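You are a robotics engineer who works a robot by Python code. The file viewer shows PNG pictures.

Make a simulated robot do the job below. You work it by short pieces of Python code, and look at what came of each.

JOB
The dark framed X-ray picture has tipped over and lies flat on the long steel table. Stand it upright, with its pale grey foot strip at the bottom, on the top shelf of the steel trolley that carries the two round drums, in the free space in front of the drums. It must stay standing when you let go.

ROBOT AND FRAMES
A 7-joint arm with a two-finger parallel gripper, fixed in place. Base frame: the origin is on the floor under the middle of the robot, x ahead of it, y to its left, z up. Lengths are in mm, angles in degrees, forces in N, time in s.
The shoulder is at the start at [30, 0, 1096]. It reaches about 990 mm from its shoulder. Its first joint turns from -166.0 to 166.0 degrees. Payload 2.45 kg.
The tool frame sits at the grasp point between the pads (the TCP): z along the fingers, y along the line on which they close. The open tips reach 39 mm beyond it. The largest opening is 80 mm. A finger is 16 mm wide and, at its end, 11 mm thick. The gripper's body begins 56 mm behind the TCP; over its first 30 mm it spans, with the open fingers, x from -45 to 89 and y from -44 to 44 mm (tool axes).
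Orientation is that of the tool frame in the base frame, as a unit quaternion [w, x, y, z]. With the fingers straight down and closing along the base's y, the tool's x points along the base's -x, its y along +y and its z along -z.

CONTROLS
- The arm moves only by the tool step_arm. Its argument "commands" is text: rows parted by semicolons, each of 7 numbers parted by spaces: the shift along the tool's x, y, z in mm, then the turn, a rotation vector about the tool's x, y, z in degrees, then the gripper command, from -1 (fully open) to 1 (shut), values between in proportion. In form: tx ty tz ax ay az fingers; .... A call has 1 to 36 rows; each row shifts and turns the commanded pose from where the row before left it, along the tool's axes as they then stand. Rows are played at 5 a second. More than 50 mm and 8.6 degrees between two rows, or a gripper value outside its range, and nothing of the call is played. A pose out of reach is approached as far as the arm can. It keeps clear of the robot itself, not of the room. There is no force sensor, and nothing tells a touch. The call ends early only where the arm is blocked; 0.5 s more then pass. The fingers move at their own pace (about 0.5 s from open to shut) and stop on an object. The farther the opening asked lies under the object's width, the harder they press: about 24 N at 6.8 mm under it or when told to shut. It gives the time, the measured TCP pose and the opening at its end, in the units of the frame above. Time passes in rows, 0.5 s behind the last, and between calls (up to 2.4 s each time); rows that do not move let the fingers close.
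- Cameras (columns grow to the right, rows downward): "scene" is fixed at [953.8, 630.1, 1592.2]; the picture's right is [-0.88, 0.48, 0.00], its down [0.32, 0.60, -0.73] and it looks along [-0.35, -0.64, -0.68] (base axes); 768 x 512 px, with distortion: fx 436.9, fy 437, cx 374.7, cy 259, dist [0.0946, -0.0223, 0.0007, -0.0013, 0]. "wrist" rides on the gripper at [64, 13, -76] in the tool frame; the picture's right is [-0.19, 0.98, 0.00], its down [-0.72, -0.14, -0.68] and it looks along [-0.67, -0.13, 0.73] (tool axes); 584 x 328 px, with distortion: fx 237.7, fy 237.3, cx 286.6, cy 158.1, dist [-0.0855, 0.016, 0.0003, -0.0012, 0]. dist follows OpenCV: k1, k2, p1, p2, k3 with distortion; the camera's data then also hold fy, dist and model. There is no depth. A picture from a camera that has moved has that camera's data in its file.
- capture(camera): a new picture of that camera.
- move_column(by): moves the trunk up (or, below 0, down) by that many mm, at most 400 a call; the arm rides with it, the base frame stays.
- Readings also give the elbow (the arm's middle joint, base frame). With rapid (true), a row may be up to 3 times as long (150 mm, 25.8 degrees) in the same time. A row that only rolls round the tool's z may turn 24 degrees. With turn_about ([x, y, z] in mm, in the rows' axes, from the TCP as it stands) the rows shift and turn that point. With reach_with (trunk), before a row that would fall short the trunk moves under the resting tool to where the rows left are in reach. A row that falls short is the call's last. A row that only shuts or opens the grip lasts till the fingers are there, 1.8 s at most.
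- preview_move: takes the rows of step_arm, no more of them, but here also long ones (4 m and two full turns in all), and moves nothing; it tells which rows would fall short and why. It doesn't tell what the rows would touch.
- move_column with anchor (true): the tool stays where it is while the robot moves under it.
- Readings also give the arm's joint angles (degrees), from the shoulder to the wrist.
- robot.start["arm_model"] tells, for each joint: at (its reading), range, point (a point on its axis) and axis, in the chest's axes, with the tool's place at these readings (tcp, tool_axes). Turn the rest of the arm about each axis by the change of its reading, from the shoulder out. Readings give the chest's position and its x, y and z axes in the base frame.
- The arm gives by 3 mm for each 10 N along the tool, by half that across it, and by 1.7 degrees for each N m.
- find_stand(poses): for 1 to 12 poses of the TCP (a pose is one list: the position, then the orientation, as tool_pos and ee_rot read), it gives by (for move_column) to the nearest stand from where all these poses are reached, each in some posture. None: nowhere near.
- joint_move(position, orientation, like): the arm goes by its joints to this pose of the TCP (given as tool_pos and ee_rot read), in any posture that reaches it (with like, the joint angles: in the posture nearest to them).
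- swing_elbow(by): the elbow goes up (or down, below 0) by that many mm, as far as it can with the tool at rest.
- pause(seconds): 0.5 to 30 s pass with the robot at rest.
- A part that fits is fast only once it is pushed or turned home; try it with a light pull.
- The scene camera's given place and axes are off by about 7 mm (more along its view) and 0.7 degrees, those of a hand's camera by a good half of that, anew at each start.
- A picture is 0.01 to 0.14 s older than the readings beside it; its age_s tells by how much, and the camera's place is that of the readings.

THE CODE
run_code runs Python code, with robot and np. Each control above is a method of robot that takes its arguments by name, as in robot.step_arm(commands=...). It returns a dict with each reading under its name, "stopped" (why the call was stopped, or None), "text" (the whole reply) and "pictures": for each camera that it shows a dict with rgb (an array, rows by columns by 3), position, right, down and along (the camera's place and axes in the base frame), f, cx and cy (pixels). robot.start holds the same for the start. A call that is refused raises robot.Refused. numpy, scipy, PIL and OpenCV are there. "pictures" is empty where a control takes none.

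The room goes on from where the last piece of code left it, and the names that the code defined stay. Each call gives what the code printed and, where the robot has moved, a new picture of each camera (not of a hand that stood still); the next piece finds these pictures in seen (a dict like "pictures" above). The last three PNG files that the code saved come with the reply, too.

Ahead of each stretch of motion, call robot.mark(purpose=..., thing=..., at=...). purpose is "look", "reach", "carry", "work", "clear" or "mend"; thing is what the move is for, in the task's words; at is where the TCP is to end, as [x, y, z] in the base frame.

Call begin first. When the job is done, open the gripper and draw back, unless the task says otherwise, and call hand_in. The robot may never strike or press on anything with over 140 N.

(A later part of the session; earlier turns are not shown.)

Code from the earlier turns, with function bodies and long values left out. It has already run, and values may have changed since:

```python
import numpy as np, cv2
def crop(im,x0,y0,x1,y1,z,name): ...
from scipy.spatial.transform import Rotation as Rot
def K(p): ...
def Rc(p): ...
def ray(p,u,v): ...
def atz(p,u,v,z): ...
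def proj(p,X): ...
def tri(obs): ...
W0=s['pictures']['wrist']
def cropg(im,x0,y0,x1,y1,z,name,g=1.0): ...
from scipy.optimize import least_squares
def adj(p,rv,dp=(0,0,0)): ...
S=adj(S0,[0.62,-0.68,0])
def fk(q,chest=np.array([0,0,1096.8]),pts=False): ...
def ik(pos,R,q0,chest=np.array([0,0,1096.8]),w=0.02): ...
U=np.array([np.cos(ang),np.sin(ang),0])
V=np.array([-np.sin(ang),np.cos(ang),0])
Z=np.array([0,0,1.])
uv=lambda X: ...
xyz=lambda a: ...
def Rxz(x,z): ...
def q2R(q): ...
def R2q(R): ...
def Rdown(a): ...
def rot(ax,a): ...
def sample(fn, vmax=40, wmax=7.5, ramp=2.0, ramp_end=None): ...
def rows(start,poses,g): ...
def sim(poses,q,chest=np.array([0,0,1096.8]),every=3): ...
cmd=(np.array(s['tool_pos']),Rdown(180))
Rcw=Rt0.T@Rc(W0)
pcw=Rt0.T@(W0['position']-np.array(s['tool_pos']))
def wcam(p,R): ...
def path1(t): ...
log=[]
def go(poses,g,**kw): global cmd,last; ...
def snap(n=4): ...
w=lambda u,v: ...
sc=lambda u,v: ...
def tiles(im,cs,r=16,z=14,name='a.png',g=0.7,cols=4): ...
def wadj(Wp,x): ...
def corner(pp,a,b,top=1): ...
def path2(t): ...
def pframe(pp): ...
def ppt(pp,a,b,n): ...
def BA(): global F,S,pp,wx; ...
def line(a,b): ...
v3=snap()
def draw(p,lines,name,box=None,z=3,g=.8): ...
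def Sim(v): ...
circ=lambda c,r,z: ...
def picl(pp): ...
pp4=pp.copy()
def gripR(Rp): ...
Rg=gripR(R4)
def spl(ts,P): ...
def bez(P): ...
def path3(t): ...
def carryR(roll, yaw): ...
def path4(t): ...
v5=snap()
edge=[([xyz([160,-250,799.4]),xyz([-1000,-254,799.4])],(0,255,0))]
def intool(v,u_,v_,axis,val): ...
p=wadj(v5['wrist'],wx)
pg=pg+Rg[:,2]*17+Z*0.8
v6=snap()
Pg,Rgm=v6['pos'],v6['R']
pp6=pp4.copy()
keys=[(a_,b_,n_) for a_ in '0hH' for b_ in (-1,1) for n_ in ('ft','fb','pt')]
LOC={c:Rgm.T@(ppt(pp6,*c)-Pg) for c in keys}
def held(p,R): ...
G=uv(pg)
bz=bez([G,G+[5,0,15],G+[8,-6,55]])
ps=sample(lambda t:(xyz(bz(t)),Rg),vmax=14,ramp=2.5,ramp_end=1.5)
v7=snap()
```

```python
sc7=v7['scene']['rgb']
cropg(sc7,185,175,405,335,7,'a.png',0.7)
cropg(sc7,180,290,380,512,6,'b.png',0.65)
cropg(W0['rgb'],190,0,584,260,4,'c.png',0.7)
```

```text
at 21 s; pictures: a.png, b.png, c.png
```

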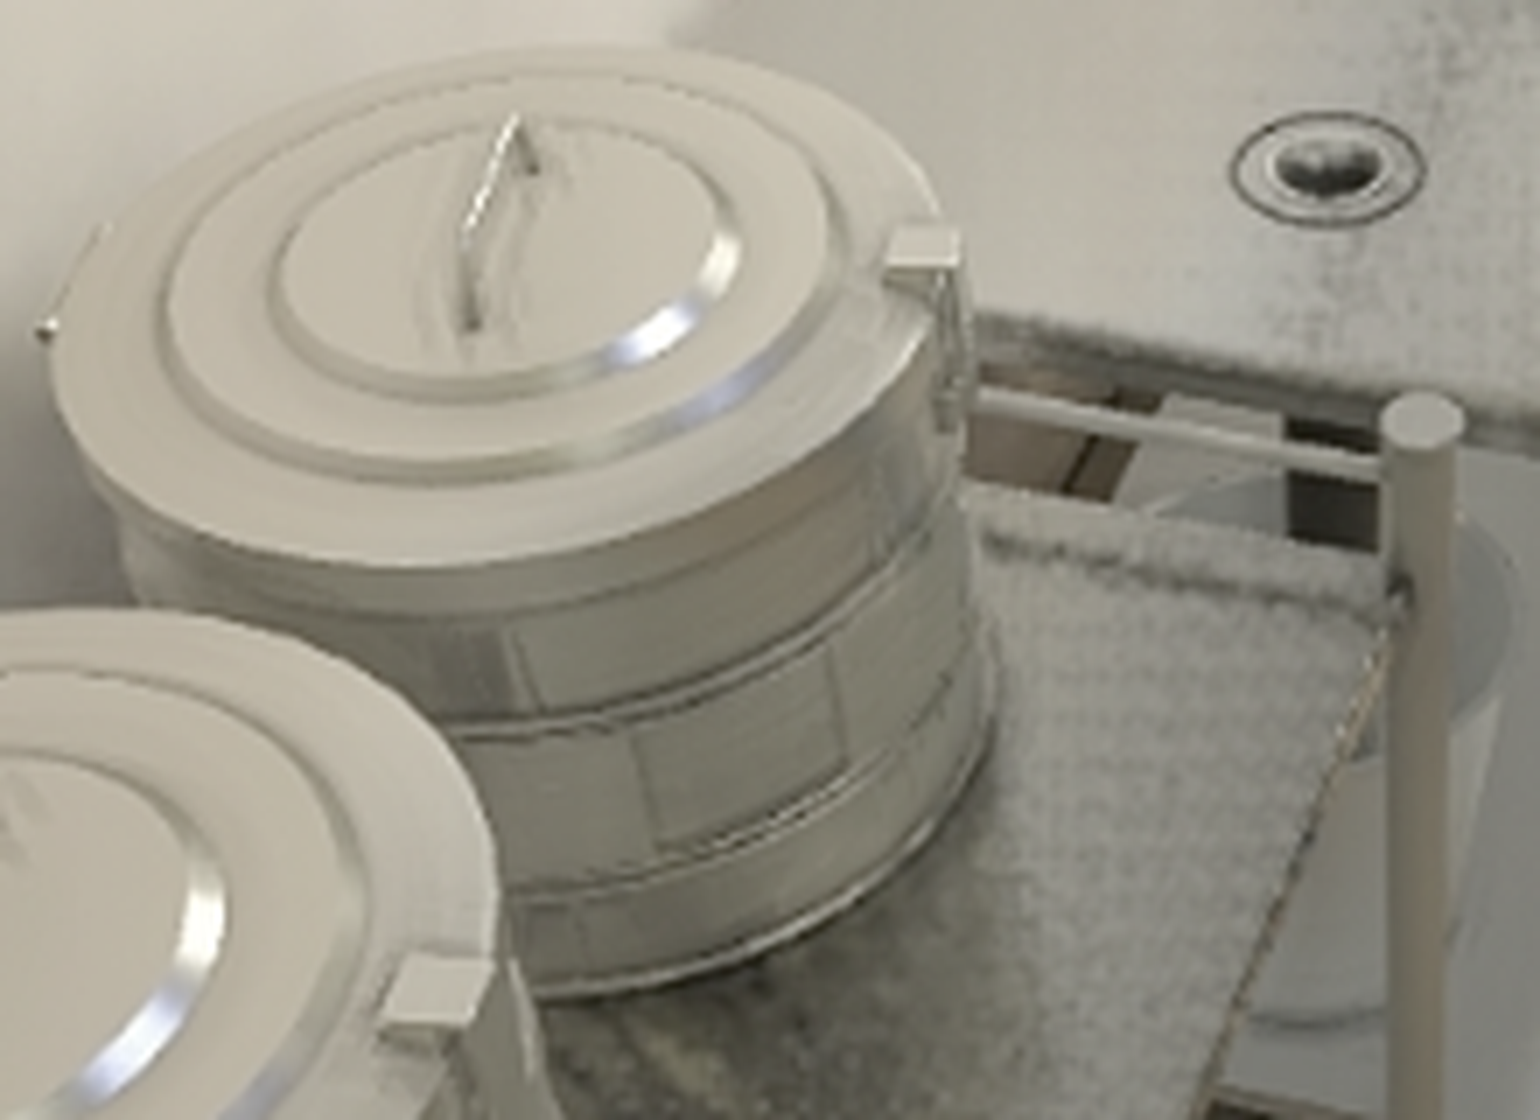

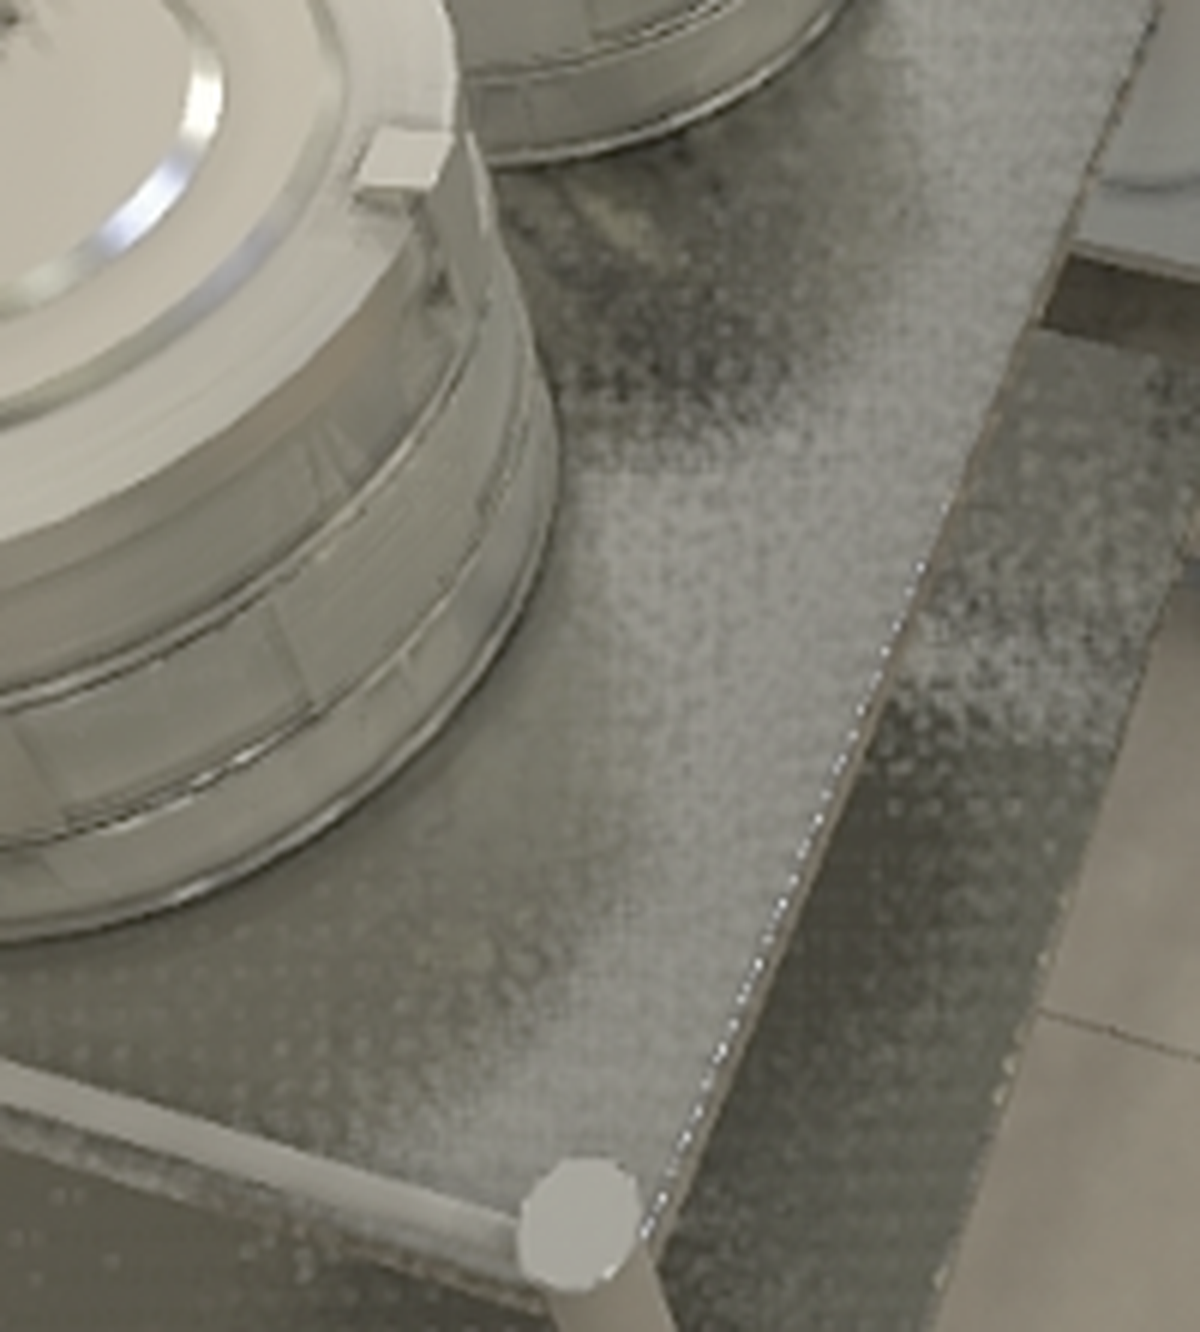

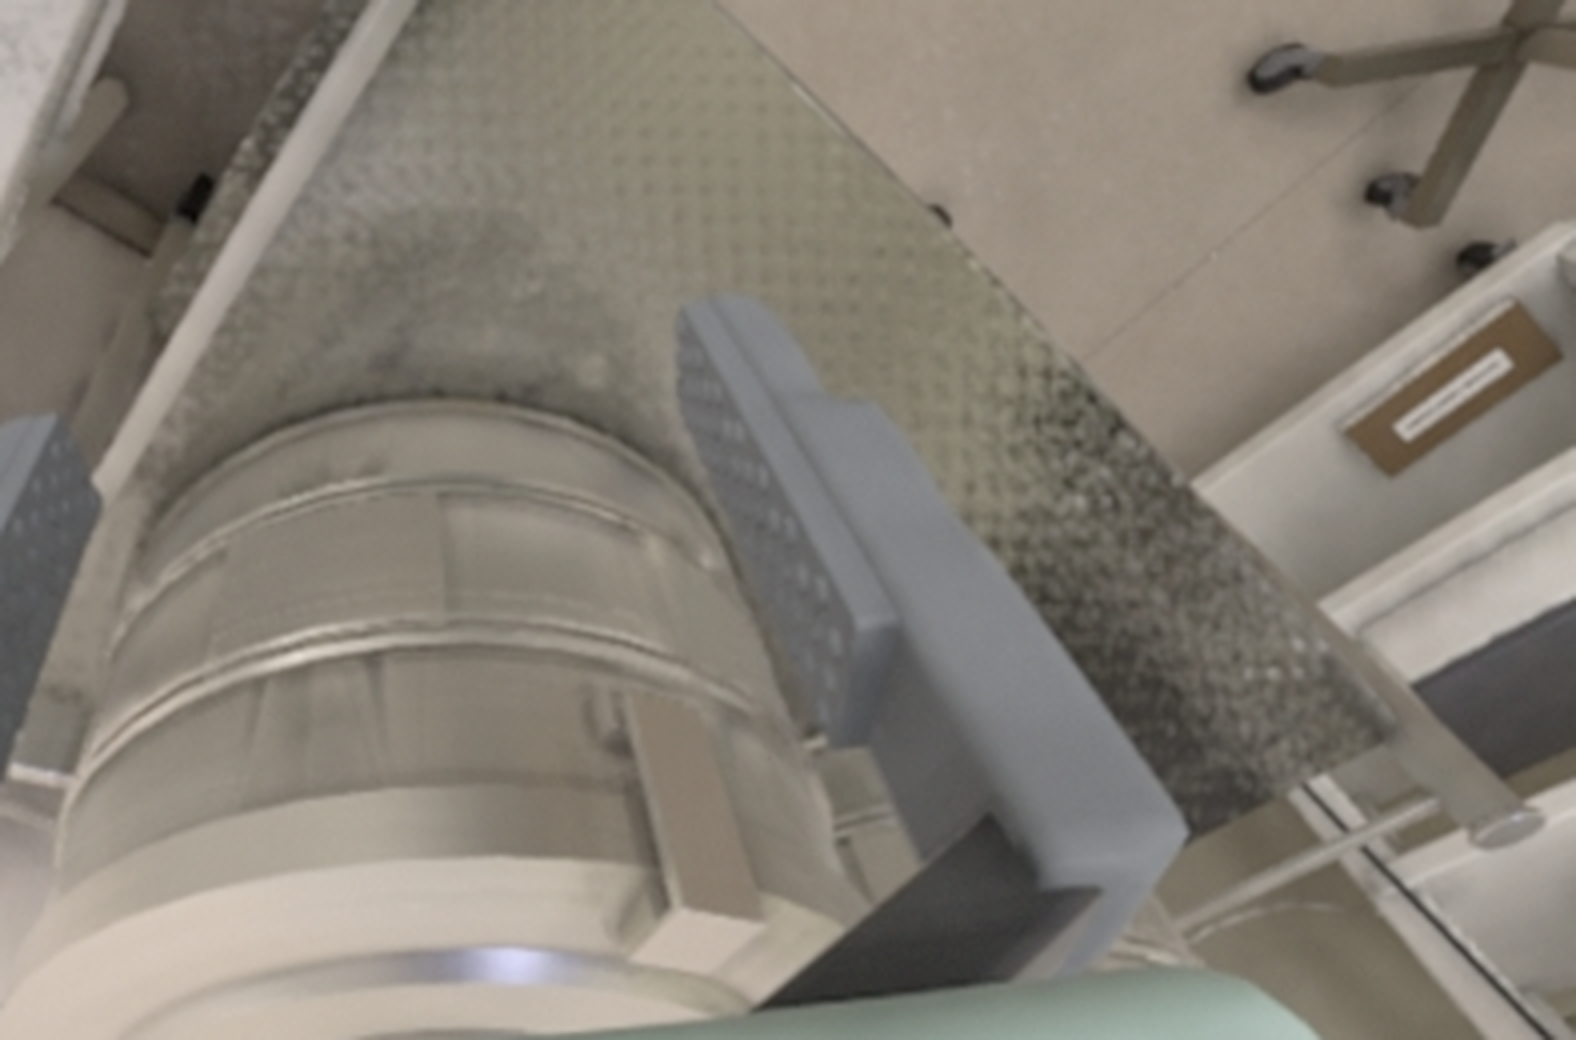

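```python
Wa=wadj(W0,wx)
fa=lambda u,v:(185+(u+.5)/7-.5,175+(v+.5)/7-.5);fb=lambda u,v:(180+(u+.5)/6-.5,290+(v+.5)/6-.5);fc=lambda u,v:(190+(u+.5)/4-.5,(v+.5)/4-.5)
ringS=[fa(*q) for q in [(540,1003),(640,992),(740,963),(840,910),(920,843),(975,770),(997,710)]]
ringW=[fc(*q) for q in [(150,535),(220,465),(300,420),(400,397),(500,398),(600,432),(680,485),(725,545)]]
def f(x):
    return [np.linalg.norm(uv(atz(p,*q,x[3]))[:2]-x[:2])-x[2] for p,L in ((S,ringS),(Wa,ringW)) for q in L]
r=least_squares(f,[360,-740,130,740]);print('drum1 base',r.x,r.fun)
ZS=r.x[3]
for z in (ZS-8,ZS,ZS+8):
    print(z,'front S',[uv(atz(S,*q,z))[:2] for q in [fa(1385,630),fb(1060,250),fb(920,567),fb(645,1235)]],'front W',[uv(atz(Wa,*q,z))[:2] for q in [fc(715,0),fc(950,232),fc(1195,485)]])
    print('    end S',[uv(atz(S,*q,z))[:2] for q in [fa(975,482),fa(1375,565)]],'end W',[uv(atz(Wa,*q,z))[:2] for q in [fc(335,0),fc(155,290)]],'far S',uv(atz(S,*fb(530,1305),z))[:2],'far W',[uv(atz(Wa,*q,z))[:2] for q in [fc(1385,742),fc(1195,840)]])
print('post1',uv(atz(S,*fa(1422,422),835)),'post2',uv(F['post2']))
print('drum2 base',[uv(atz(S,*fb(*q),ZS))[:2] for q in [(562,440),(545,560),(480,680),(350,820),(180,912),(0,945)]])
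print('latch1',[uv(atz(S,*fa(*q),989))[:2] for q in [(962,228),(955,266)]],'latch2',[uv(atz(S,*fb(*q),989))[:2] for q in [(453,132),(432,190)]])
```

```text
drum1 base [ 401.2 -742.7  145.9  770.5] [ 0.3  0.4  0.3 -0.6 -0.5  1.4  2.8  0.1 -1.   0.1  0.1  0.4 -1.9 -1.5
 -0.5]
762.5482992666878 front S [array([ 268.7, -470.9]), array([ 510.3, -467.1]), array([ 658.1, -470.1]), array([ 882.2, -469.3])] front W [array([ 308.9, -469.9]), array([ 429.9, -469.8]), array([ 619.5, -467.4])]
    end S [array([ 229.1, -661.6]), array([ 232.6, -485.5])] end W [array([ 215.1, -536.3]), array([ 210.6, -649.6])] far S [ 907.4 -492.8] far W [array([ 917.1, -480.3]), array([ 916.5, -597.1])]
770.5482992666878 front S [array([ 277. , -468.6]), array([ 516.2, -464.8]), array([ 662.6, -467.8]), array([ 884.5, -467. ])] front W [array([ 306.2, -470.4]), array([ 424.3, -470.3]), array([ 609.4, -467.9])]
    end S [array([ 237.7, -657.4]), array([ 241.1, -483. ])] end W [array([ 214.7, -535.1]), array([ 210.3, -645.7])] far S [ 909.4 -490.3] far W [array([ 899.8, -480.5]), array([ 899.2, -594.5])]
778.5482992666878 front S [array([ 285.2, -466.3]), array([ 522.1, -462.5]), array([ 667. , -465.5]), array([ 886.8, -464.6])] front W [array([ 303.6, -470.8]), array([ 418.8, -470.8]), array([ 599.2, -468.4])]
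    end S [array([ 246.3, -653.3]), array([ 249.7, -480.6])] end W [array([ 214.3, -534. ]), array([ 210. , -641.9])] far S [ 911.5 -487.8] far W [array([ 882.4, -480.7]), array([ 881.9, -591.9])]
post1 [ 224.3 -468.8  835. ] post2 [ 905.3 -467.   835.2]
drum2 base [array([ 649.5, -613.2]), array([ 696. , -596.2]), array([ 743.2, -596.2]), array([ 798.3, -612.9]), array([ 838.7, -648.6]), array([ 861.9, -696.3])]
latch1 [array([ 350.1, -597.2]), array([ 370.9, -591.5])] latch2 [array([ 685.4, -592.9]), array([ 707.2, -587.9])]
at 21 s; pictures: none, as the robot has not moved
```

```python
G=uv(cmd[0])
cb=bez([G,G+[15,-25,130],[-250,-380,1100],[60,-470,1090],[430,-515,1100],[489,-522,1000]])
ss=lambda x:(lambda y:.5*y+.5*y*y*(3-2*y))(np.clip(x,0,1))
def path4(t):
    return xyz(cb(t)),carryR(ss(t/.48),ss((t-.03)/.78))
TS=.48
psA=sample(lambda t:path4(TS*t),vmax=38,wmax=6,ramp=2.5)
psB=sample(lambda t:path4(TS+(1-TS)*t),vmax=38,wmax=6,ramp=2.5,ramp_end=3)
def segd(P,a,b):
    t=np.clip((P-a)@(b-a)/((b-a)@(b-a)),0,1);return np.linalg.norm(P-(a+t[:,None]*(b-a)),axis=1).min()
def cloud(p,R):
    c=[p+R@LOC[k] for k in [('0',1,'fb'),('0',-1,'fb'),('H',-1,'pt'),('H',1,'pt')]]
    return np.array([(1-i)*((1-j)*c[0]+j*c[1])+i*((1-j)*c[3]+j*c[2]) for i in np.linspace(0,1,12) for j in np.linspace(0,1,12)])
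def clear(p,R,q):
    C=cloud(p,R);P=fk(q,pts=True)[2];Cu=uv(C)
    cyl=lambda c,r,top:np.hypot(np.maximum(np.linalg.norm(Cu[:,:2]-c,axis=1)-r,0),np.maximum(Cu[:,2]-top,0)).min()
    return dict(low=Cu[:,2].min(),trunk=cyl([0,0],175,925),sh=cyl([21,-21],110,1180),up=segd(C,P[1],P[3]),fore=segd(C,P[3],P[5]),drum=min(cyl([401,-743],155,1000),cyl([720,-741],155,1000)),rail=segd(Cu,np.array([224,-468,830.]),np.array([224,-900,830.])))
q=np.array(last['joint angles'])
for i,(p,R) in enumerate(psA+psB):
    q,e=ik(p,R,q)
    if i%2==0 or i in(len(psA)-1,len(psA+psB)-1):print(i,uv(p),q,{k:int(v) for k,v in clear(p,R,q).items()})
print(len(psA),len(psB),robot.preview_move(commands=rows(cmd,psA,1))['text'])
```

```text
0 [-327.  -205.7  866.8] [128.5  64.   -8.5 119.3  77.   96.8  85.3] {'low': 857, 'trunk': 54, 'sh': 118, 'up': 319, 'fore': 167, 'drum': 471, 'rail': 371}
2 [-319.2 -219.2  905.7] [126.4  57.   -8.5 123.   76.   94.7  80.2] {'low': 869, 'trunk': 56, 'sh': 120, 'up': 318, 'fore': 167, 'drum': 456, 'rail': 357}
4 [-306.6 -237.3  938.2] [123.8  50.6  -8.  125.4  74.3  92.1  73.9] {'low': 869, 'trunk': 60, 'sh': 123, 'up': 324, 'fore': 167, 'drum': 436, 'rail': 336}
6 [-290.7 -256.   963.8] [121.2  45.3  -6.9 127.4  72.9  89.5  67.1] {'low': 866, 'trunk': 69, 'sh': 132, 'up': 334, 'fore': 168, 'drum': 418, 'rail': 317}
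8 [-271.1 -275.3  985.4] [118.7  40.5  -5.4 129.3  72.   86.9  60. ] {'low': 861, 'trunk': 83, 'sh': 145, 'up': 347, 'fore': 168, 'drum': 400, 'rail': 299}
10 [-247.3 -295.  1004.2] [116.1  36.2  -3.5 131.2  71.5  84.3  52.5] {'low': 858, 'trunk': 101, 'sh': 162, 'up': 348, 'fore': 168, 'drum': 380, 'rail': 281}
12 [-218.8 -315.5 1020.9] [113.4  32.3  -1.  133.1  71.6  81.8  44.9] {'low': 858, 'trunk': 123, 'sh': 182, 'up': 335, 'fore': 168, 'drum': 355, 'rail': 260}
14 [-184.2 -336.9 1035.8] [110.3  28.7   2.  135.   72.2  79.5  37.2] {'low': 862, 'trunk': 148, 'sh': 206, 'up': 322, 'fore': 168, 'drum': 322, 'rail': 233}
16 [-141.2 -359.7 1049.4] [106.6  25.6   5.6 136.8  73.7  77.1  29.6] {'low': 869, 'trunk': 176, 'sh': 232, 'up': 311, 'fore': 168, 'drum': 278, 'rail': 195}
18 [ -85.3 -385.2 1061.7] [101.5  23.2  10.4 138.2  76.2  74.6  22.9] {'low': 879, 'trunk': 208, 'sh': 260, 'up': 306, 'fore': 168, 'drum': 218, 'rail': 141}
20 [ -58.6 -396.  1066. ] [ 99.   22.5  12.6 138.4  77.5  73.4  20.9] {'low': 884, 'trunk': 220, 'sh': 262, 'up': 306, 'fore': 168, 'drum': 189, 'rail': 116}
22 [ -32.1 -406.  1069.5] [ 96.4  22.2  14.7 138.1  78.2  72.5  21.8] {'low': 887, 'trunk': 227, 'sh': 267, 'up': 312, 'fore': 168, 'drum': 162, 'rail': 89}
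24 [  35.2 -428.9 1075.6] [ 89.5  22.6  19.8 136.4  80.3  69.6  23.9] {'low': 893, 'trunk': 249, 'sh': 286, 'up': 330, 'fore': 168, 'drum': 107, 'rail': 65}
26 [ 103.6 -448.8 1078.3] [ 82.5  24.4  24.4 133.4  82.4  66.   25.9] {'low': 896, 'trunk': 279, 'sh': 312, 'up': 352, 'fore': 168, 'drum': 72, 'rail': 67}
28 [ 172.8 -466.4 1078. ] [ 75.2  27.5  28.3 129.1  83.9  62.   28. ] {'low': 896, 'trunk': 315, 'sh': 346, 'up': 376, 'fore': 168, 'drum': 64, 'rail': 67}
30 [ 242.3 -481.9 1074.6] [ 67.8  31.7  31.2 123.4  84.4  57.8  30.4] {'low': 892, 'trunk': 357, 'sh': 386, 'up': 399, 'fore': 168, 'drum': 77, 'rail': 63}
32 [ 312.  -495.4 1067.5] [ 60.2  36.7  33.  116.6  84.   53.7  32.9] {'low': 885, 'trunk': 402, 'sh': 431, 'up': 421, 'fore': 168, 'drum': 80, 'rail': 82}
34 [ 381.3 -507.1 1055.3] [ 52.8  41.9  34.3 110.   85.5  48.6  33.9] {'low': 873, 'trunk': 449, 'sh': 478, 'up': 439, 'fore': 168, 'drum': 71, 'rail': 137}
36 [ 448.3 -516.9 1033.1] [ 45.8  48.   35.  103.2  88.6  43.3  32.8] {'low': 851, 'trunk': 496, 'sh': 525, 'up': 452, 'fore': 168, 'drum': 62, 'rail': 198}
38 [ 485.7 -521.6 1004.9] [41.6 53.2 35.  98.6 90.3 40.7 30.7] {'low': 823, 'trunk': 523, 'sh': 553, 'up': 457, 'fore': 168, 'drum': 55, 'rail': 234}
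39 [ 489. -522. 1000.] [41.3 53.9 34.9 98.1 90.5 40.5 30.2] {'low': 818, 'trunk': 526, 'sh': 555, 'up': 458, 'fore': 168, 'drum': 54, 'rail': 238}
21 19 every row is in reach
at 21 s; pictures: scene, wrist
```

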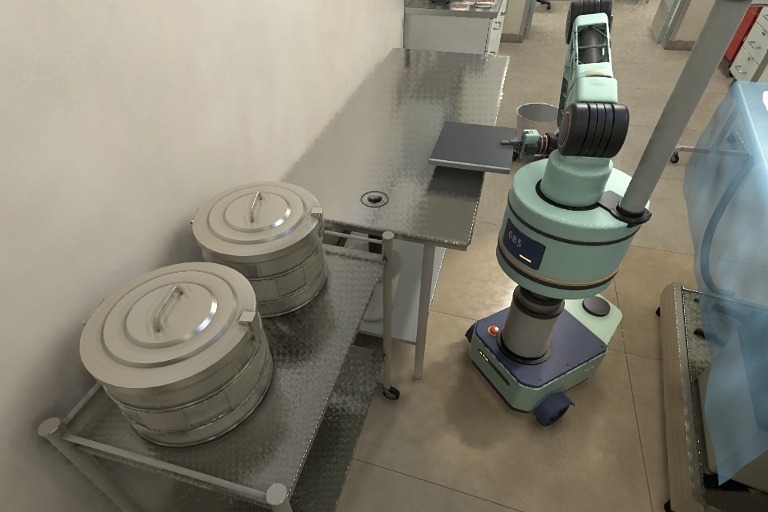

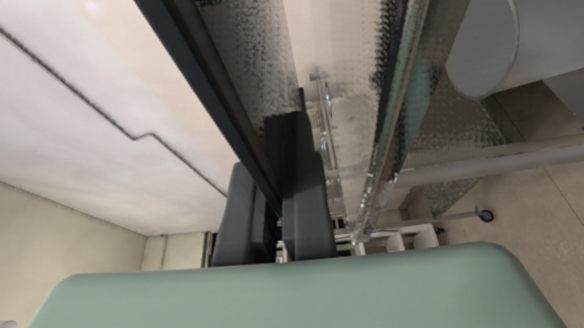

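```python
robot.mark(purpose='carry',thing='X-ray picture',at=xyz([489,-522,948]).tolist())
go(psA,1)
v8=snap()
draw(Sim(v8),held(v8['pos'],v8['R']),'a.png',(300,20,560,250),5)
draw(wadj(v8['wrist'],wx),held(v8['pos'],v8['R']),'b.png',(0,0,584,300),3,g=.6)
```

```text
stopped None t 25.9 uvz [ -59.7 -395.8 1064.2] err [-1.1  0.2 -1.8] roterr(tool) [0.33, 0.02, 0.19] w 4.1 q [98.4, 22.6, 11.6, 138.2, 77.1, 74.1, 21.1] chest [-0.0, 0.5, 1096.0] elbow [-127.6 -140.6 1454.8]
at 26 s; pictures: scene, wrist, a.png, b.png
```

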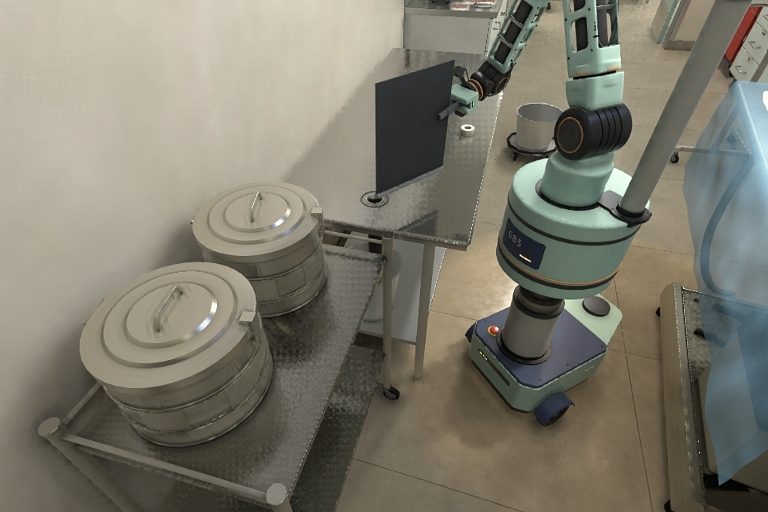

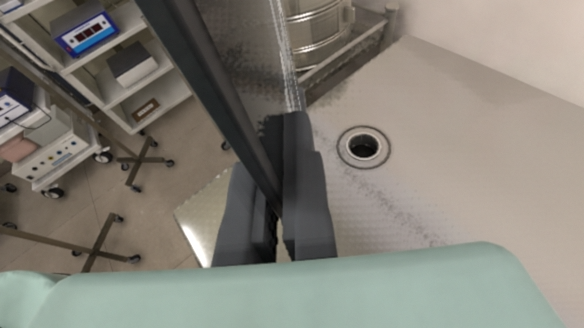

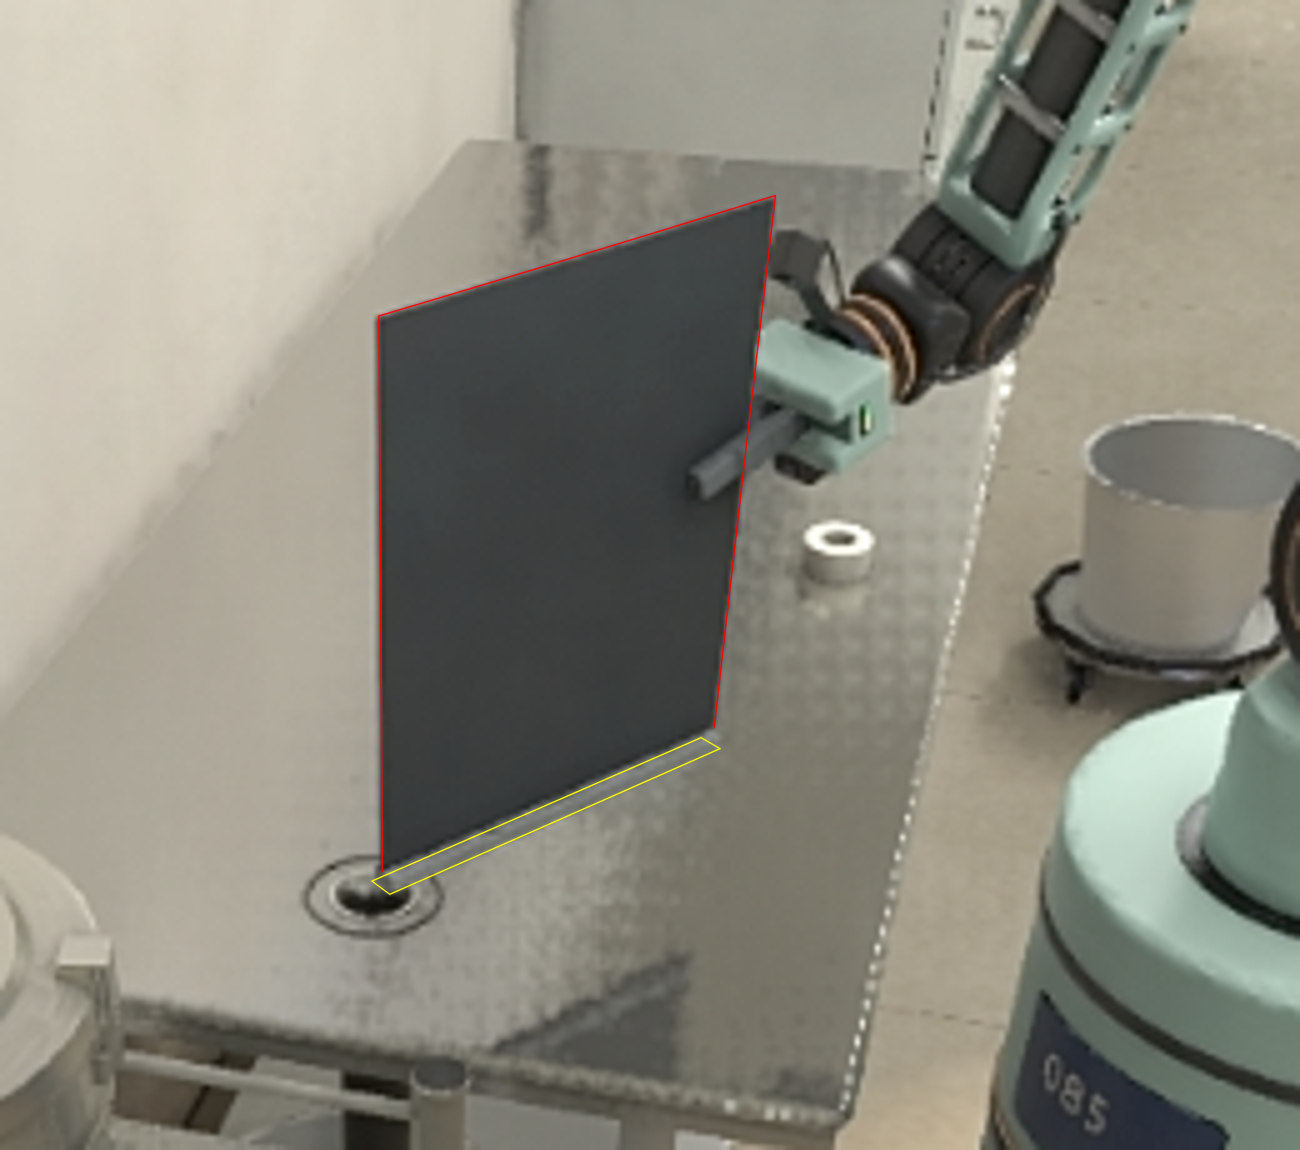

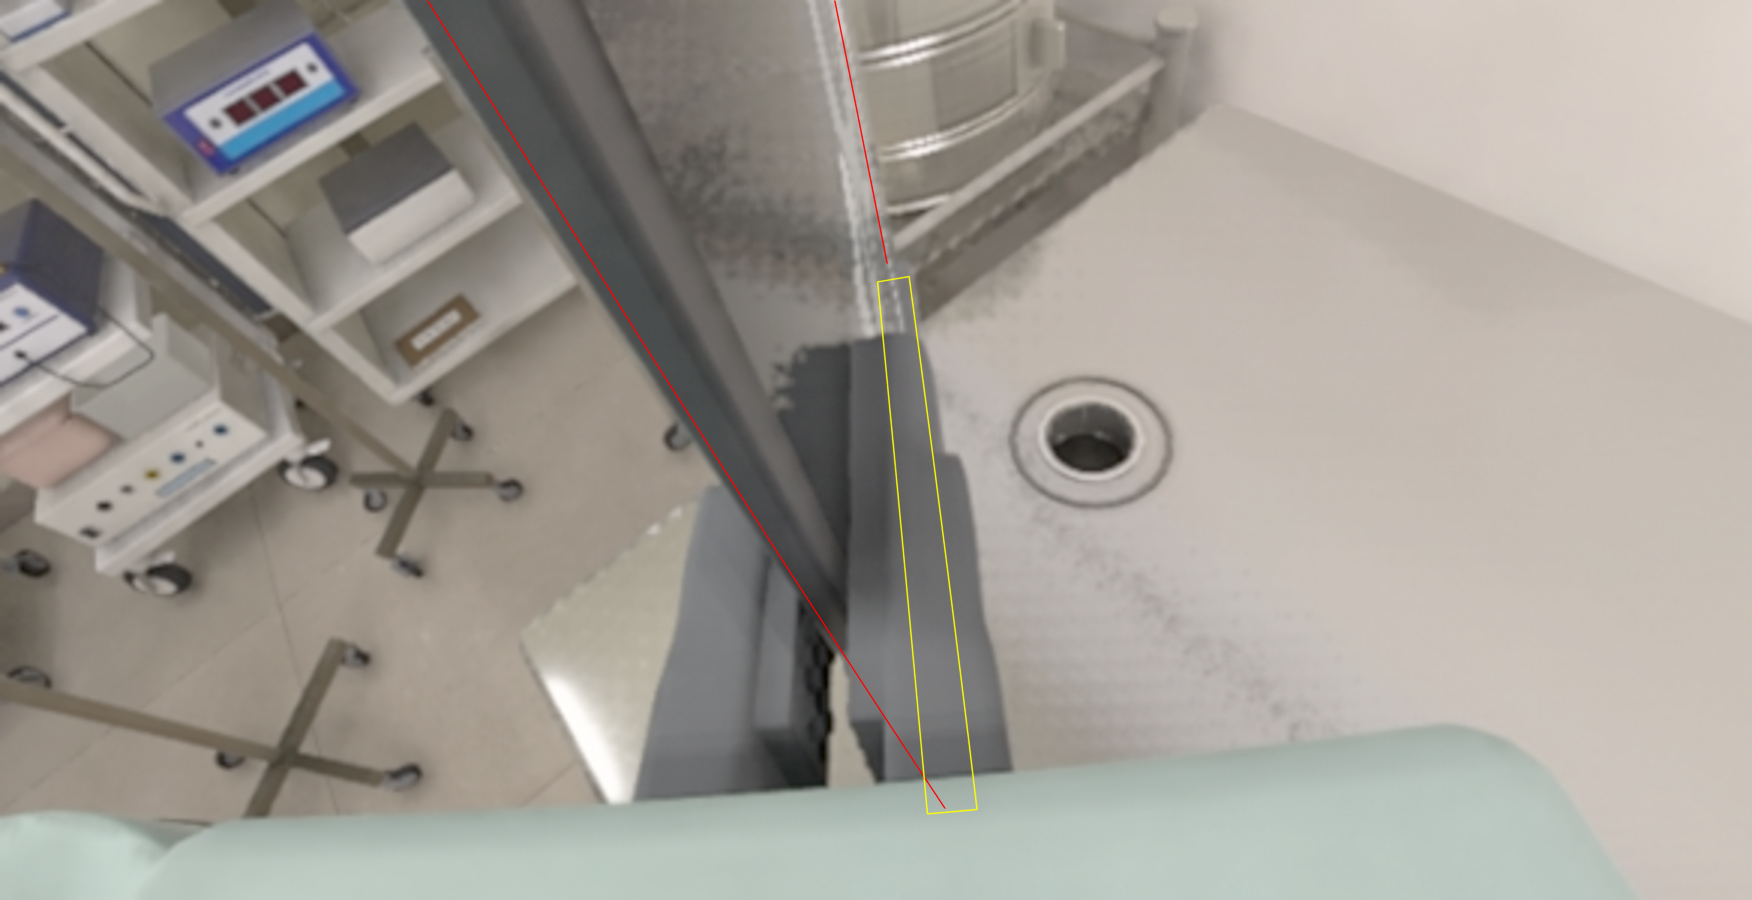

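```python
print(robot.preview_move(commands=rows(cmd,psB,1))['text'])
robot.mark(purpose='carry',thing='X-ray picture',at=xyz([489,-522,948]).tolist())
go(psB,1)
v9=snap()
draw(Sim(v9),held(v9['pos'],v9['R']),'a.png',(230,130,450,430),4,g=.7)
draw(wadj(v9['wrist'],wx),[],'b.png',(0,0,584,300),3,g=.7)
```

```text
every row is in reach
stopped None t 30.9 uvz [ 489.1 -520.1 1000.2] err [0.1 1.9 0.2] roterr(tool) [-0.32, 0.1, -0.03] w 4.1 q [41.5, 53.5, 35.1, 98.9, 91.2, 40.4, 29.4] chest [0.8, 0.4, 1096.9] elbow [  64.1 -365.7 1312.2]
at 31 s; pictures: scene, wrist, a.png, b.png
```

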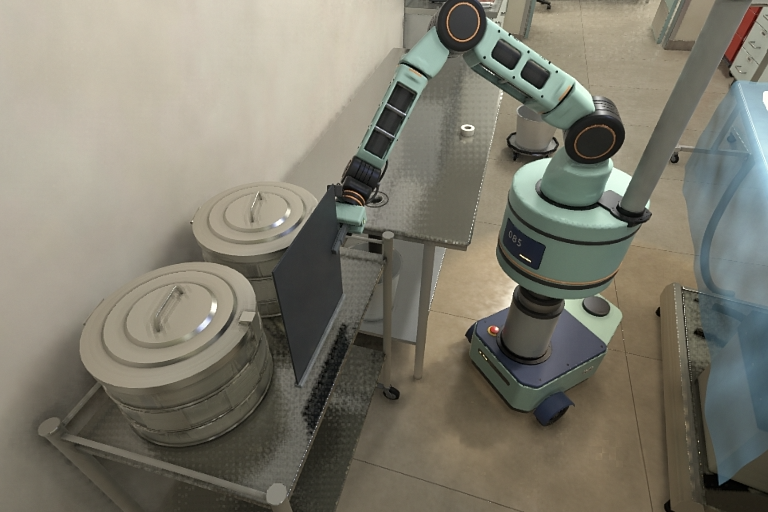

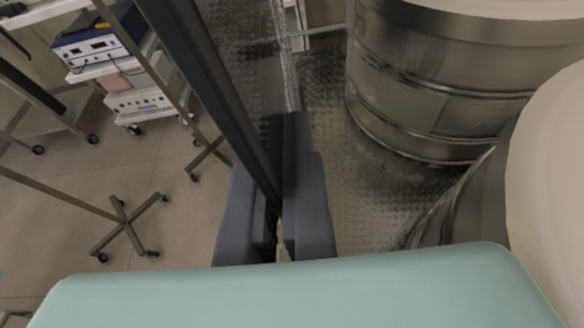

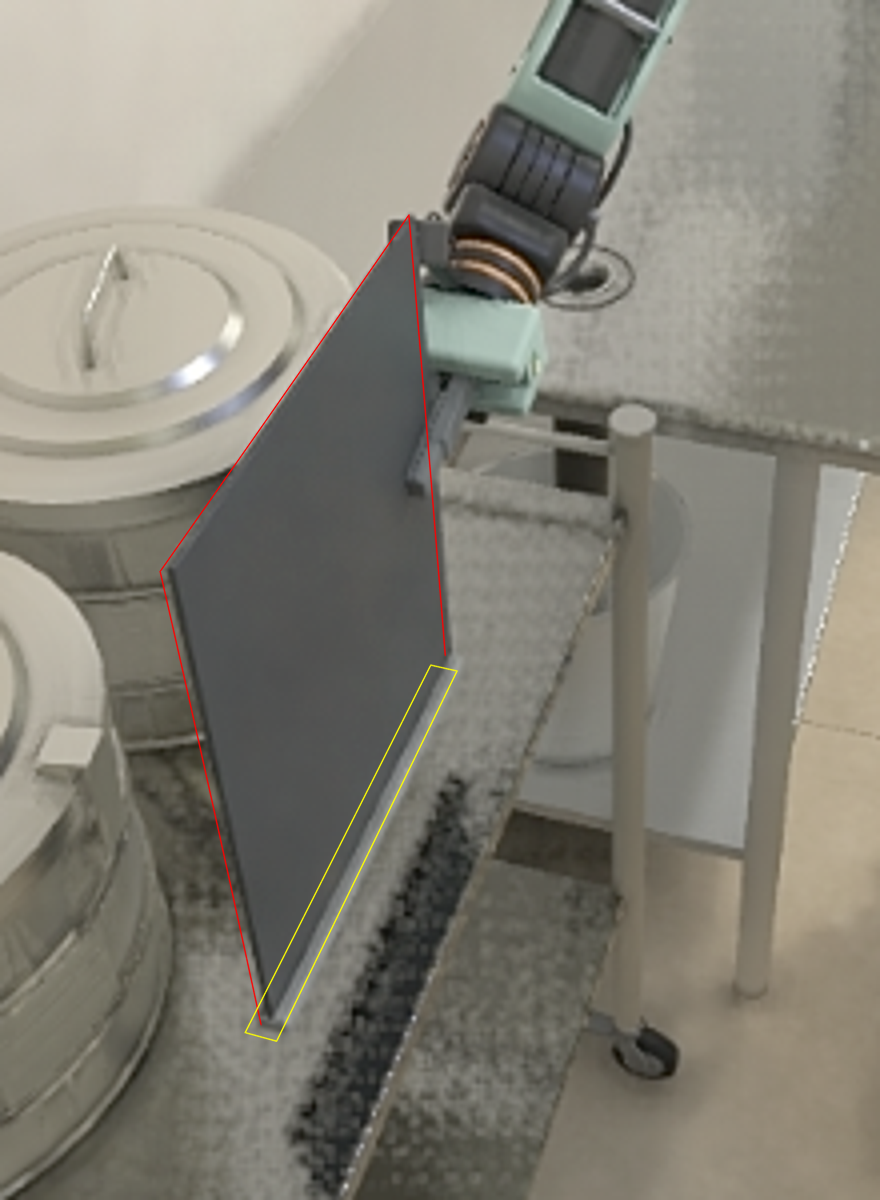

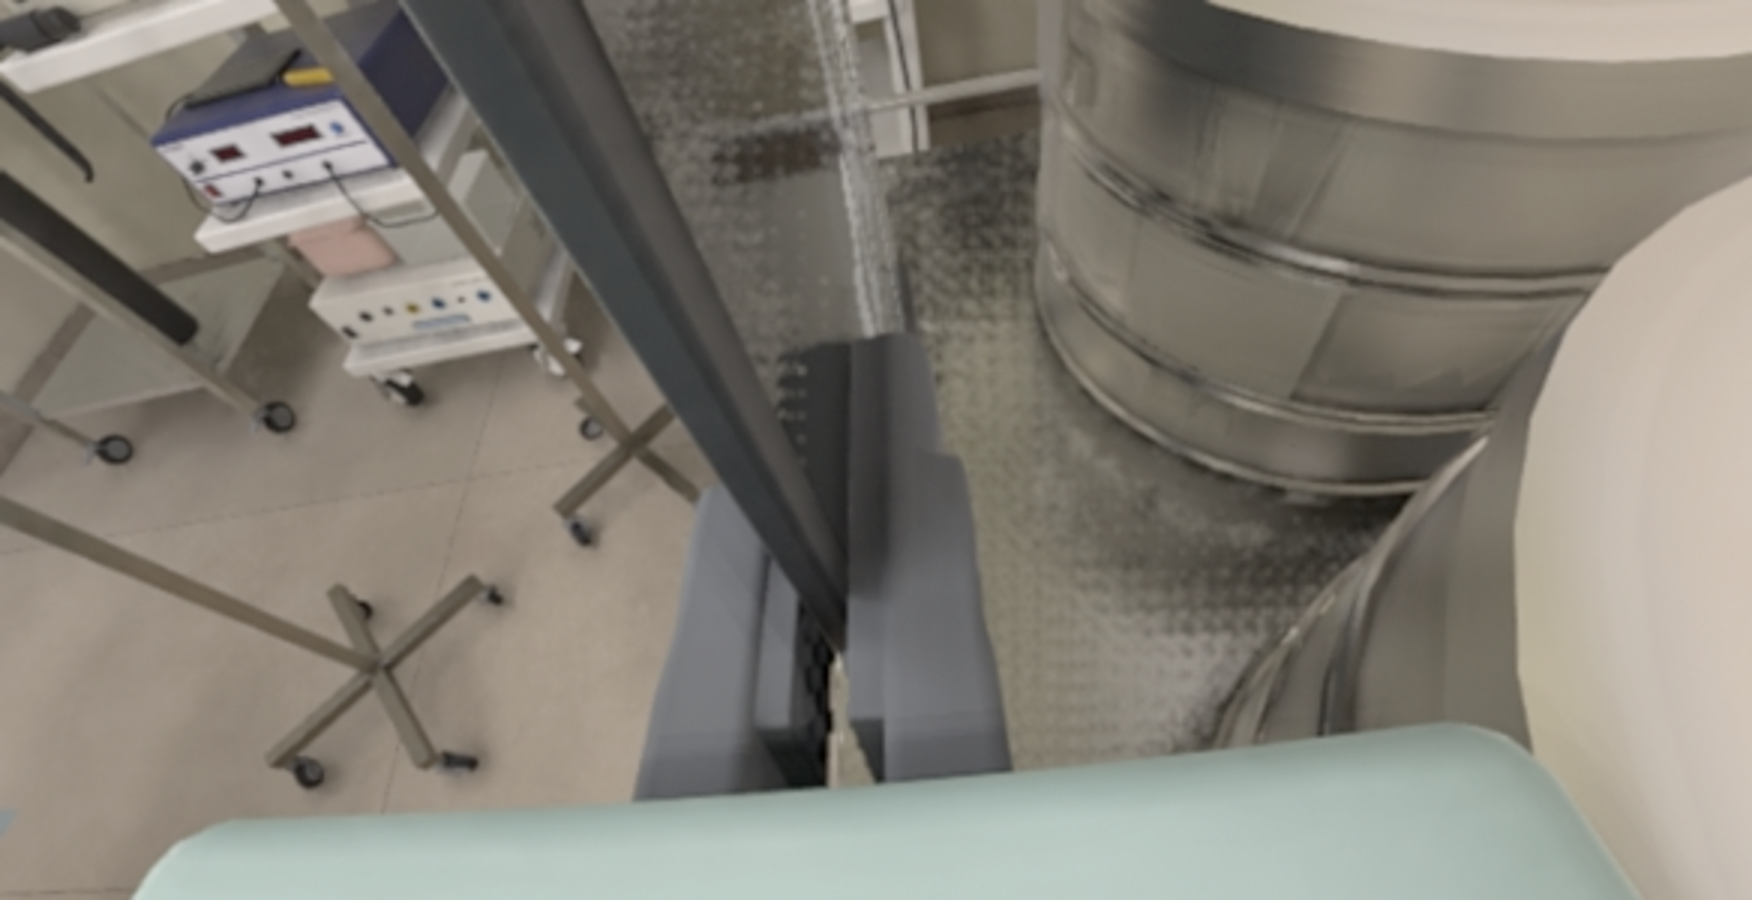

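```python
def toolfromcam(v):
    R=Rc(v['wrist'])@Rcw.T;U_,_,Vt=np.linalg.svd(R);R=U_@Vt
    return v['wrist']['position']-R@pcw,R
for v in log:
    p,R=toolfromcam(v);print(uv(p-v['pos']),np.round(np.degrees(Rot.from_matrix(v['R'].T@R).as_rotvec()),2).tolist())
tiles(v9['scene']['rgb'],[(273,272),(332,186),(298,384),(342,296),(334,250),(300,408)],cols=3,g=.6)
tiles(v8['scene']['rgb'],[(376,83),(454,60),(378,194),(443,167)],cols=4,g=.6,name='b.png')
cropg(v9['wrist']['rgb'],280,20,510,260,6,'c.png',0.6)
```

```text
[-1.9 -0.1  0.5] [0.04, -0.03, -0.0]
[ 0.3  1.4 -0.8] [0.22, 0.2, -0.04]
[-0.4  0.4 -1. ] [-0.02, 0.15, -0.01]
[ 0.1 -0.7 -1. ] [0.08, 0.01, 0.32]
[-0.2 -1.6  0.6] [0.08, 0.26, -0.08]
[ 1.1 -1.  -0.5] [0.23, 0.18, -0.07]
[ 0.2 -0.1  1.8] [0.05, 0.13, 0.06]
[-0.7 -0.6  0.3] [0.01, 0.23, -0.01]
[-0.2  0.8 -1. ] [0.17, -0.06, -0.07]
at 31 s; pictures: a.png, b.png, c.png
```

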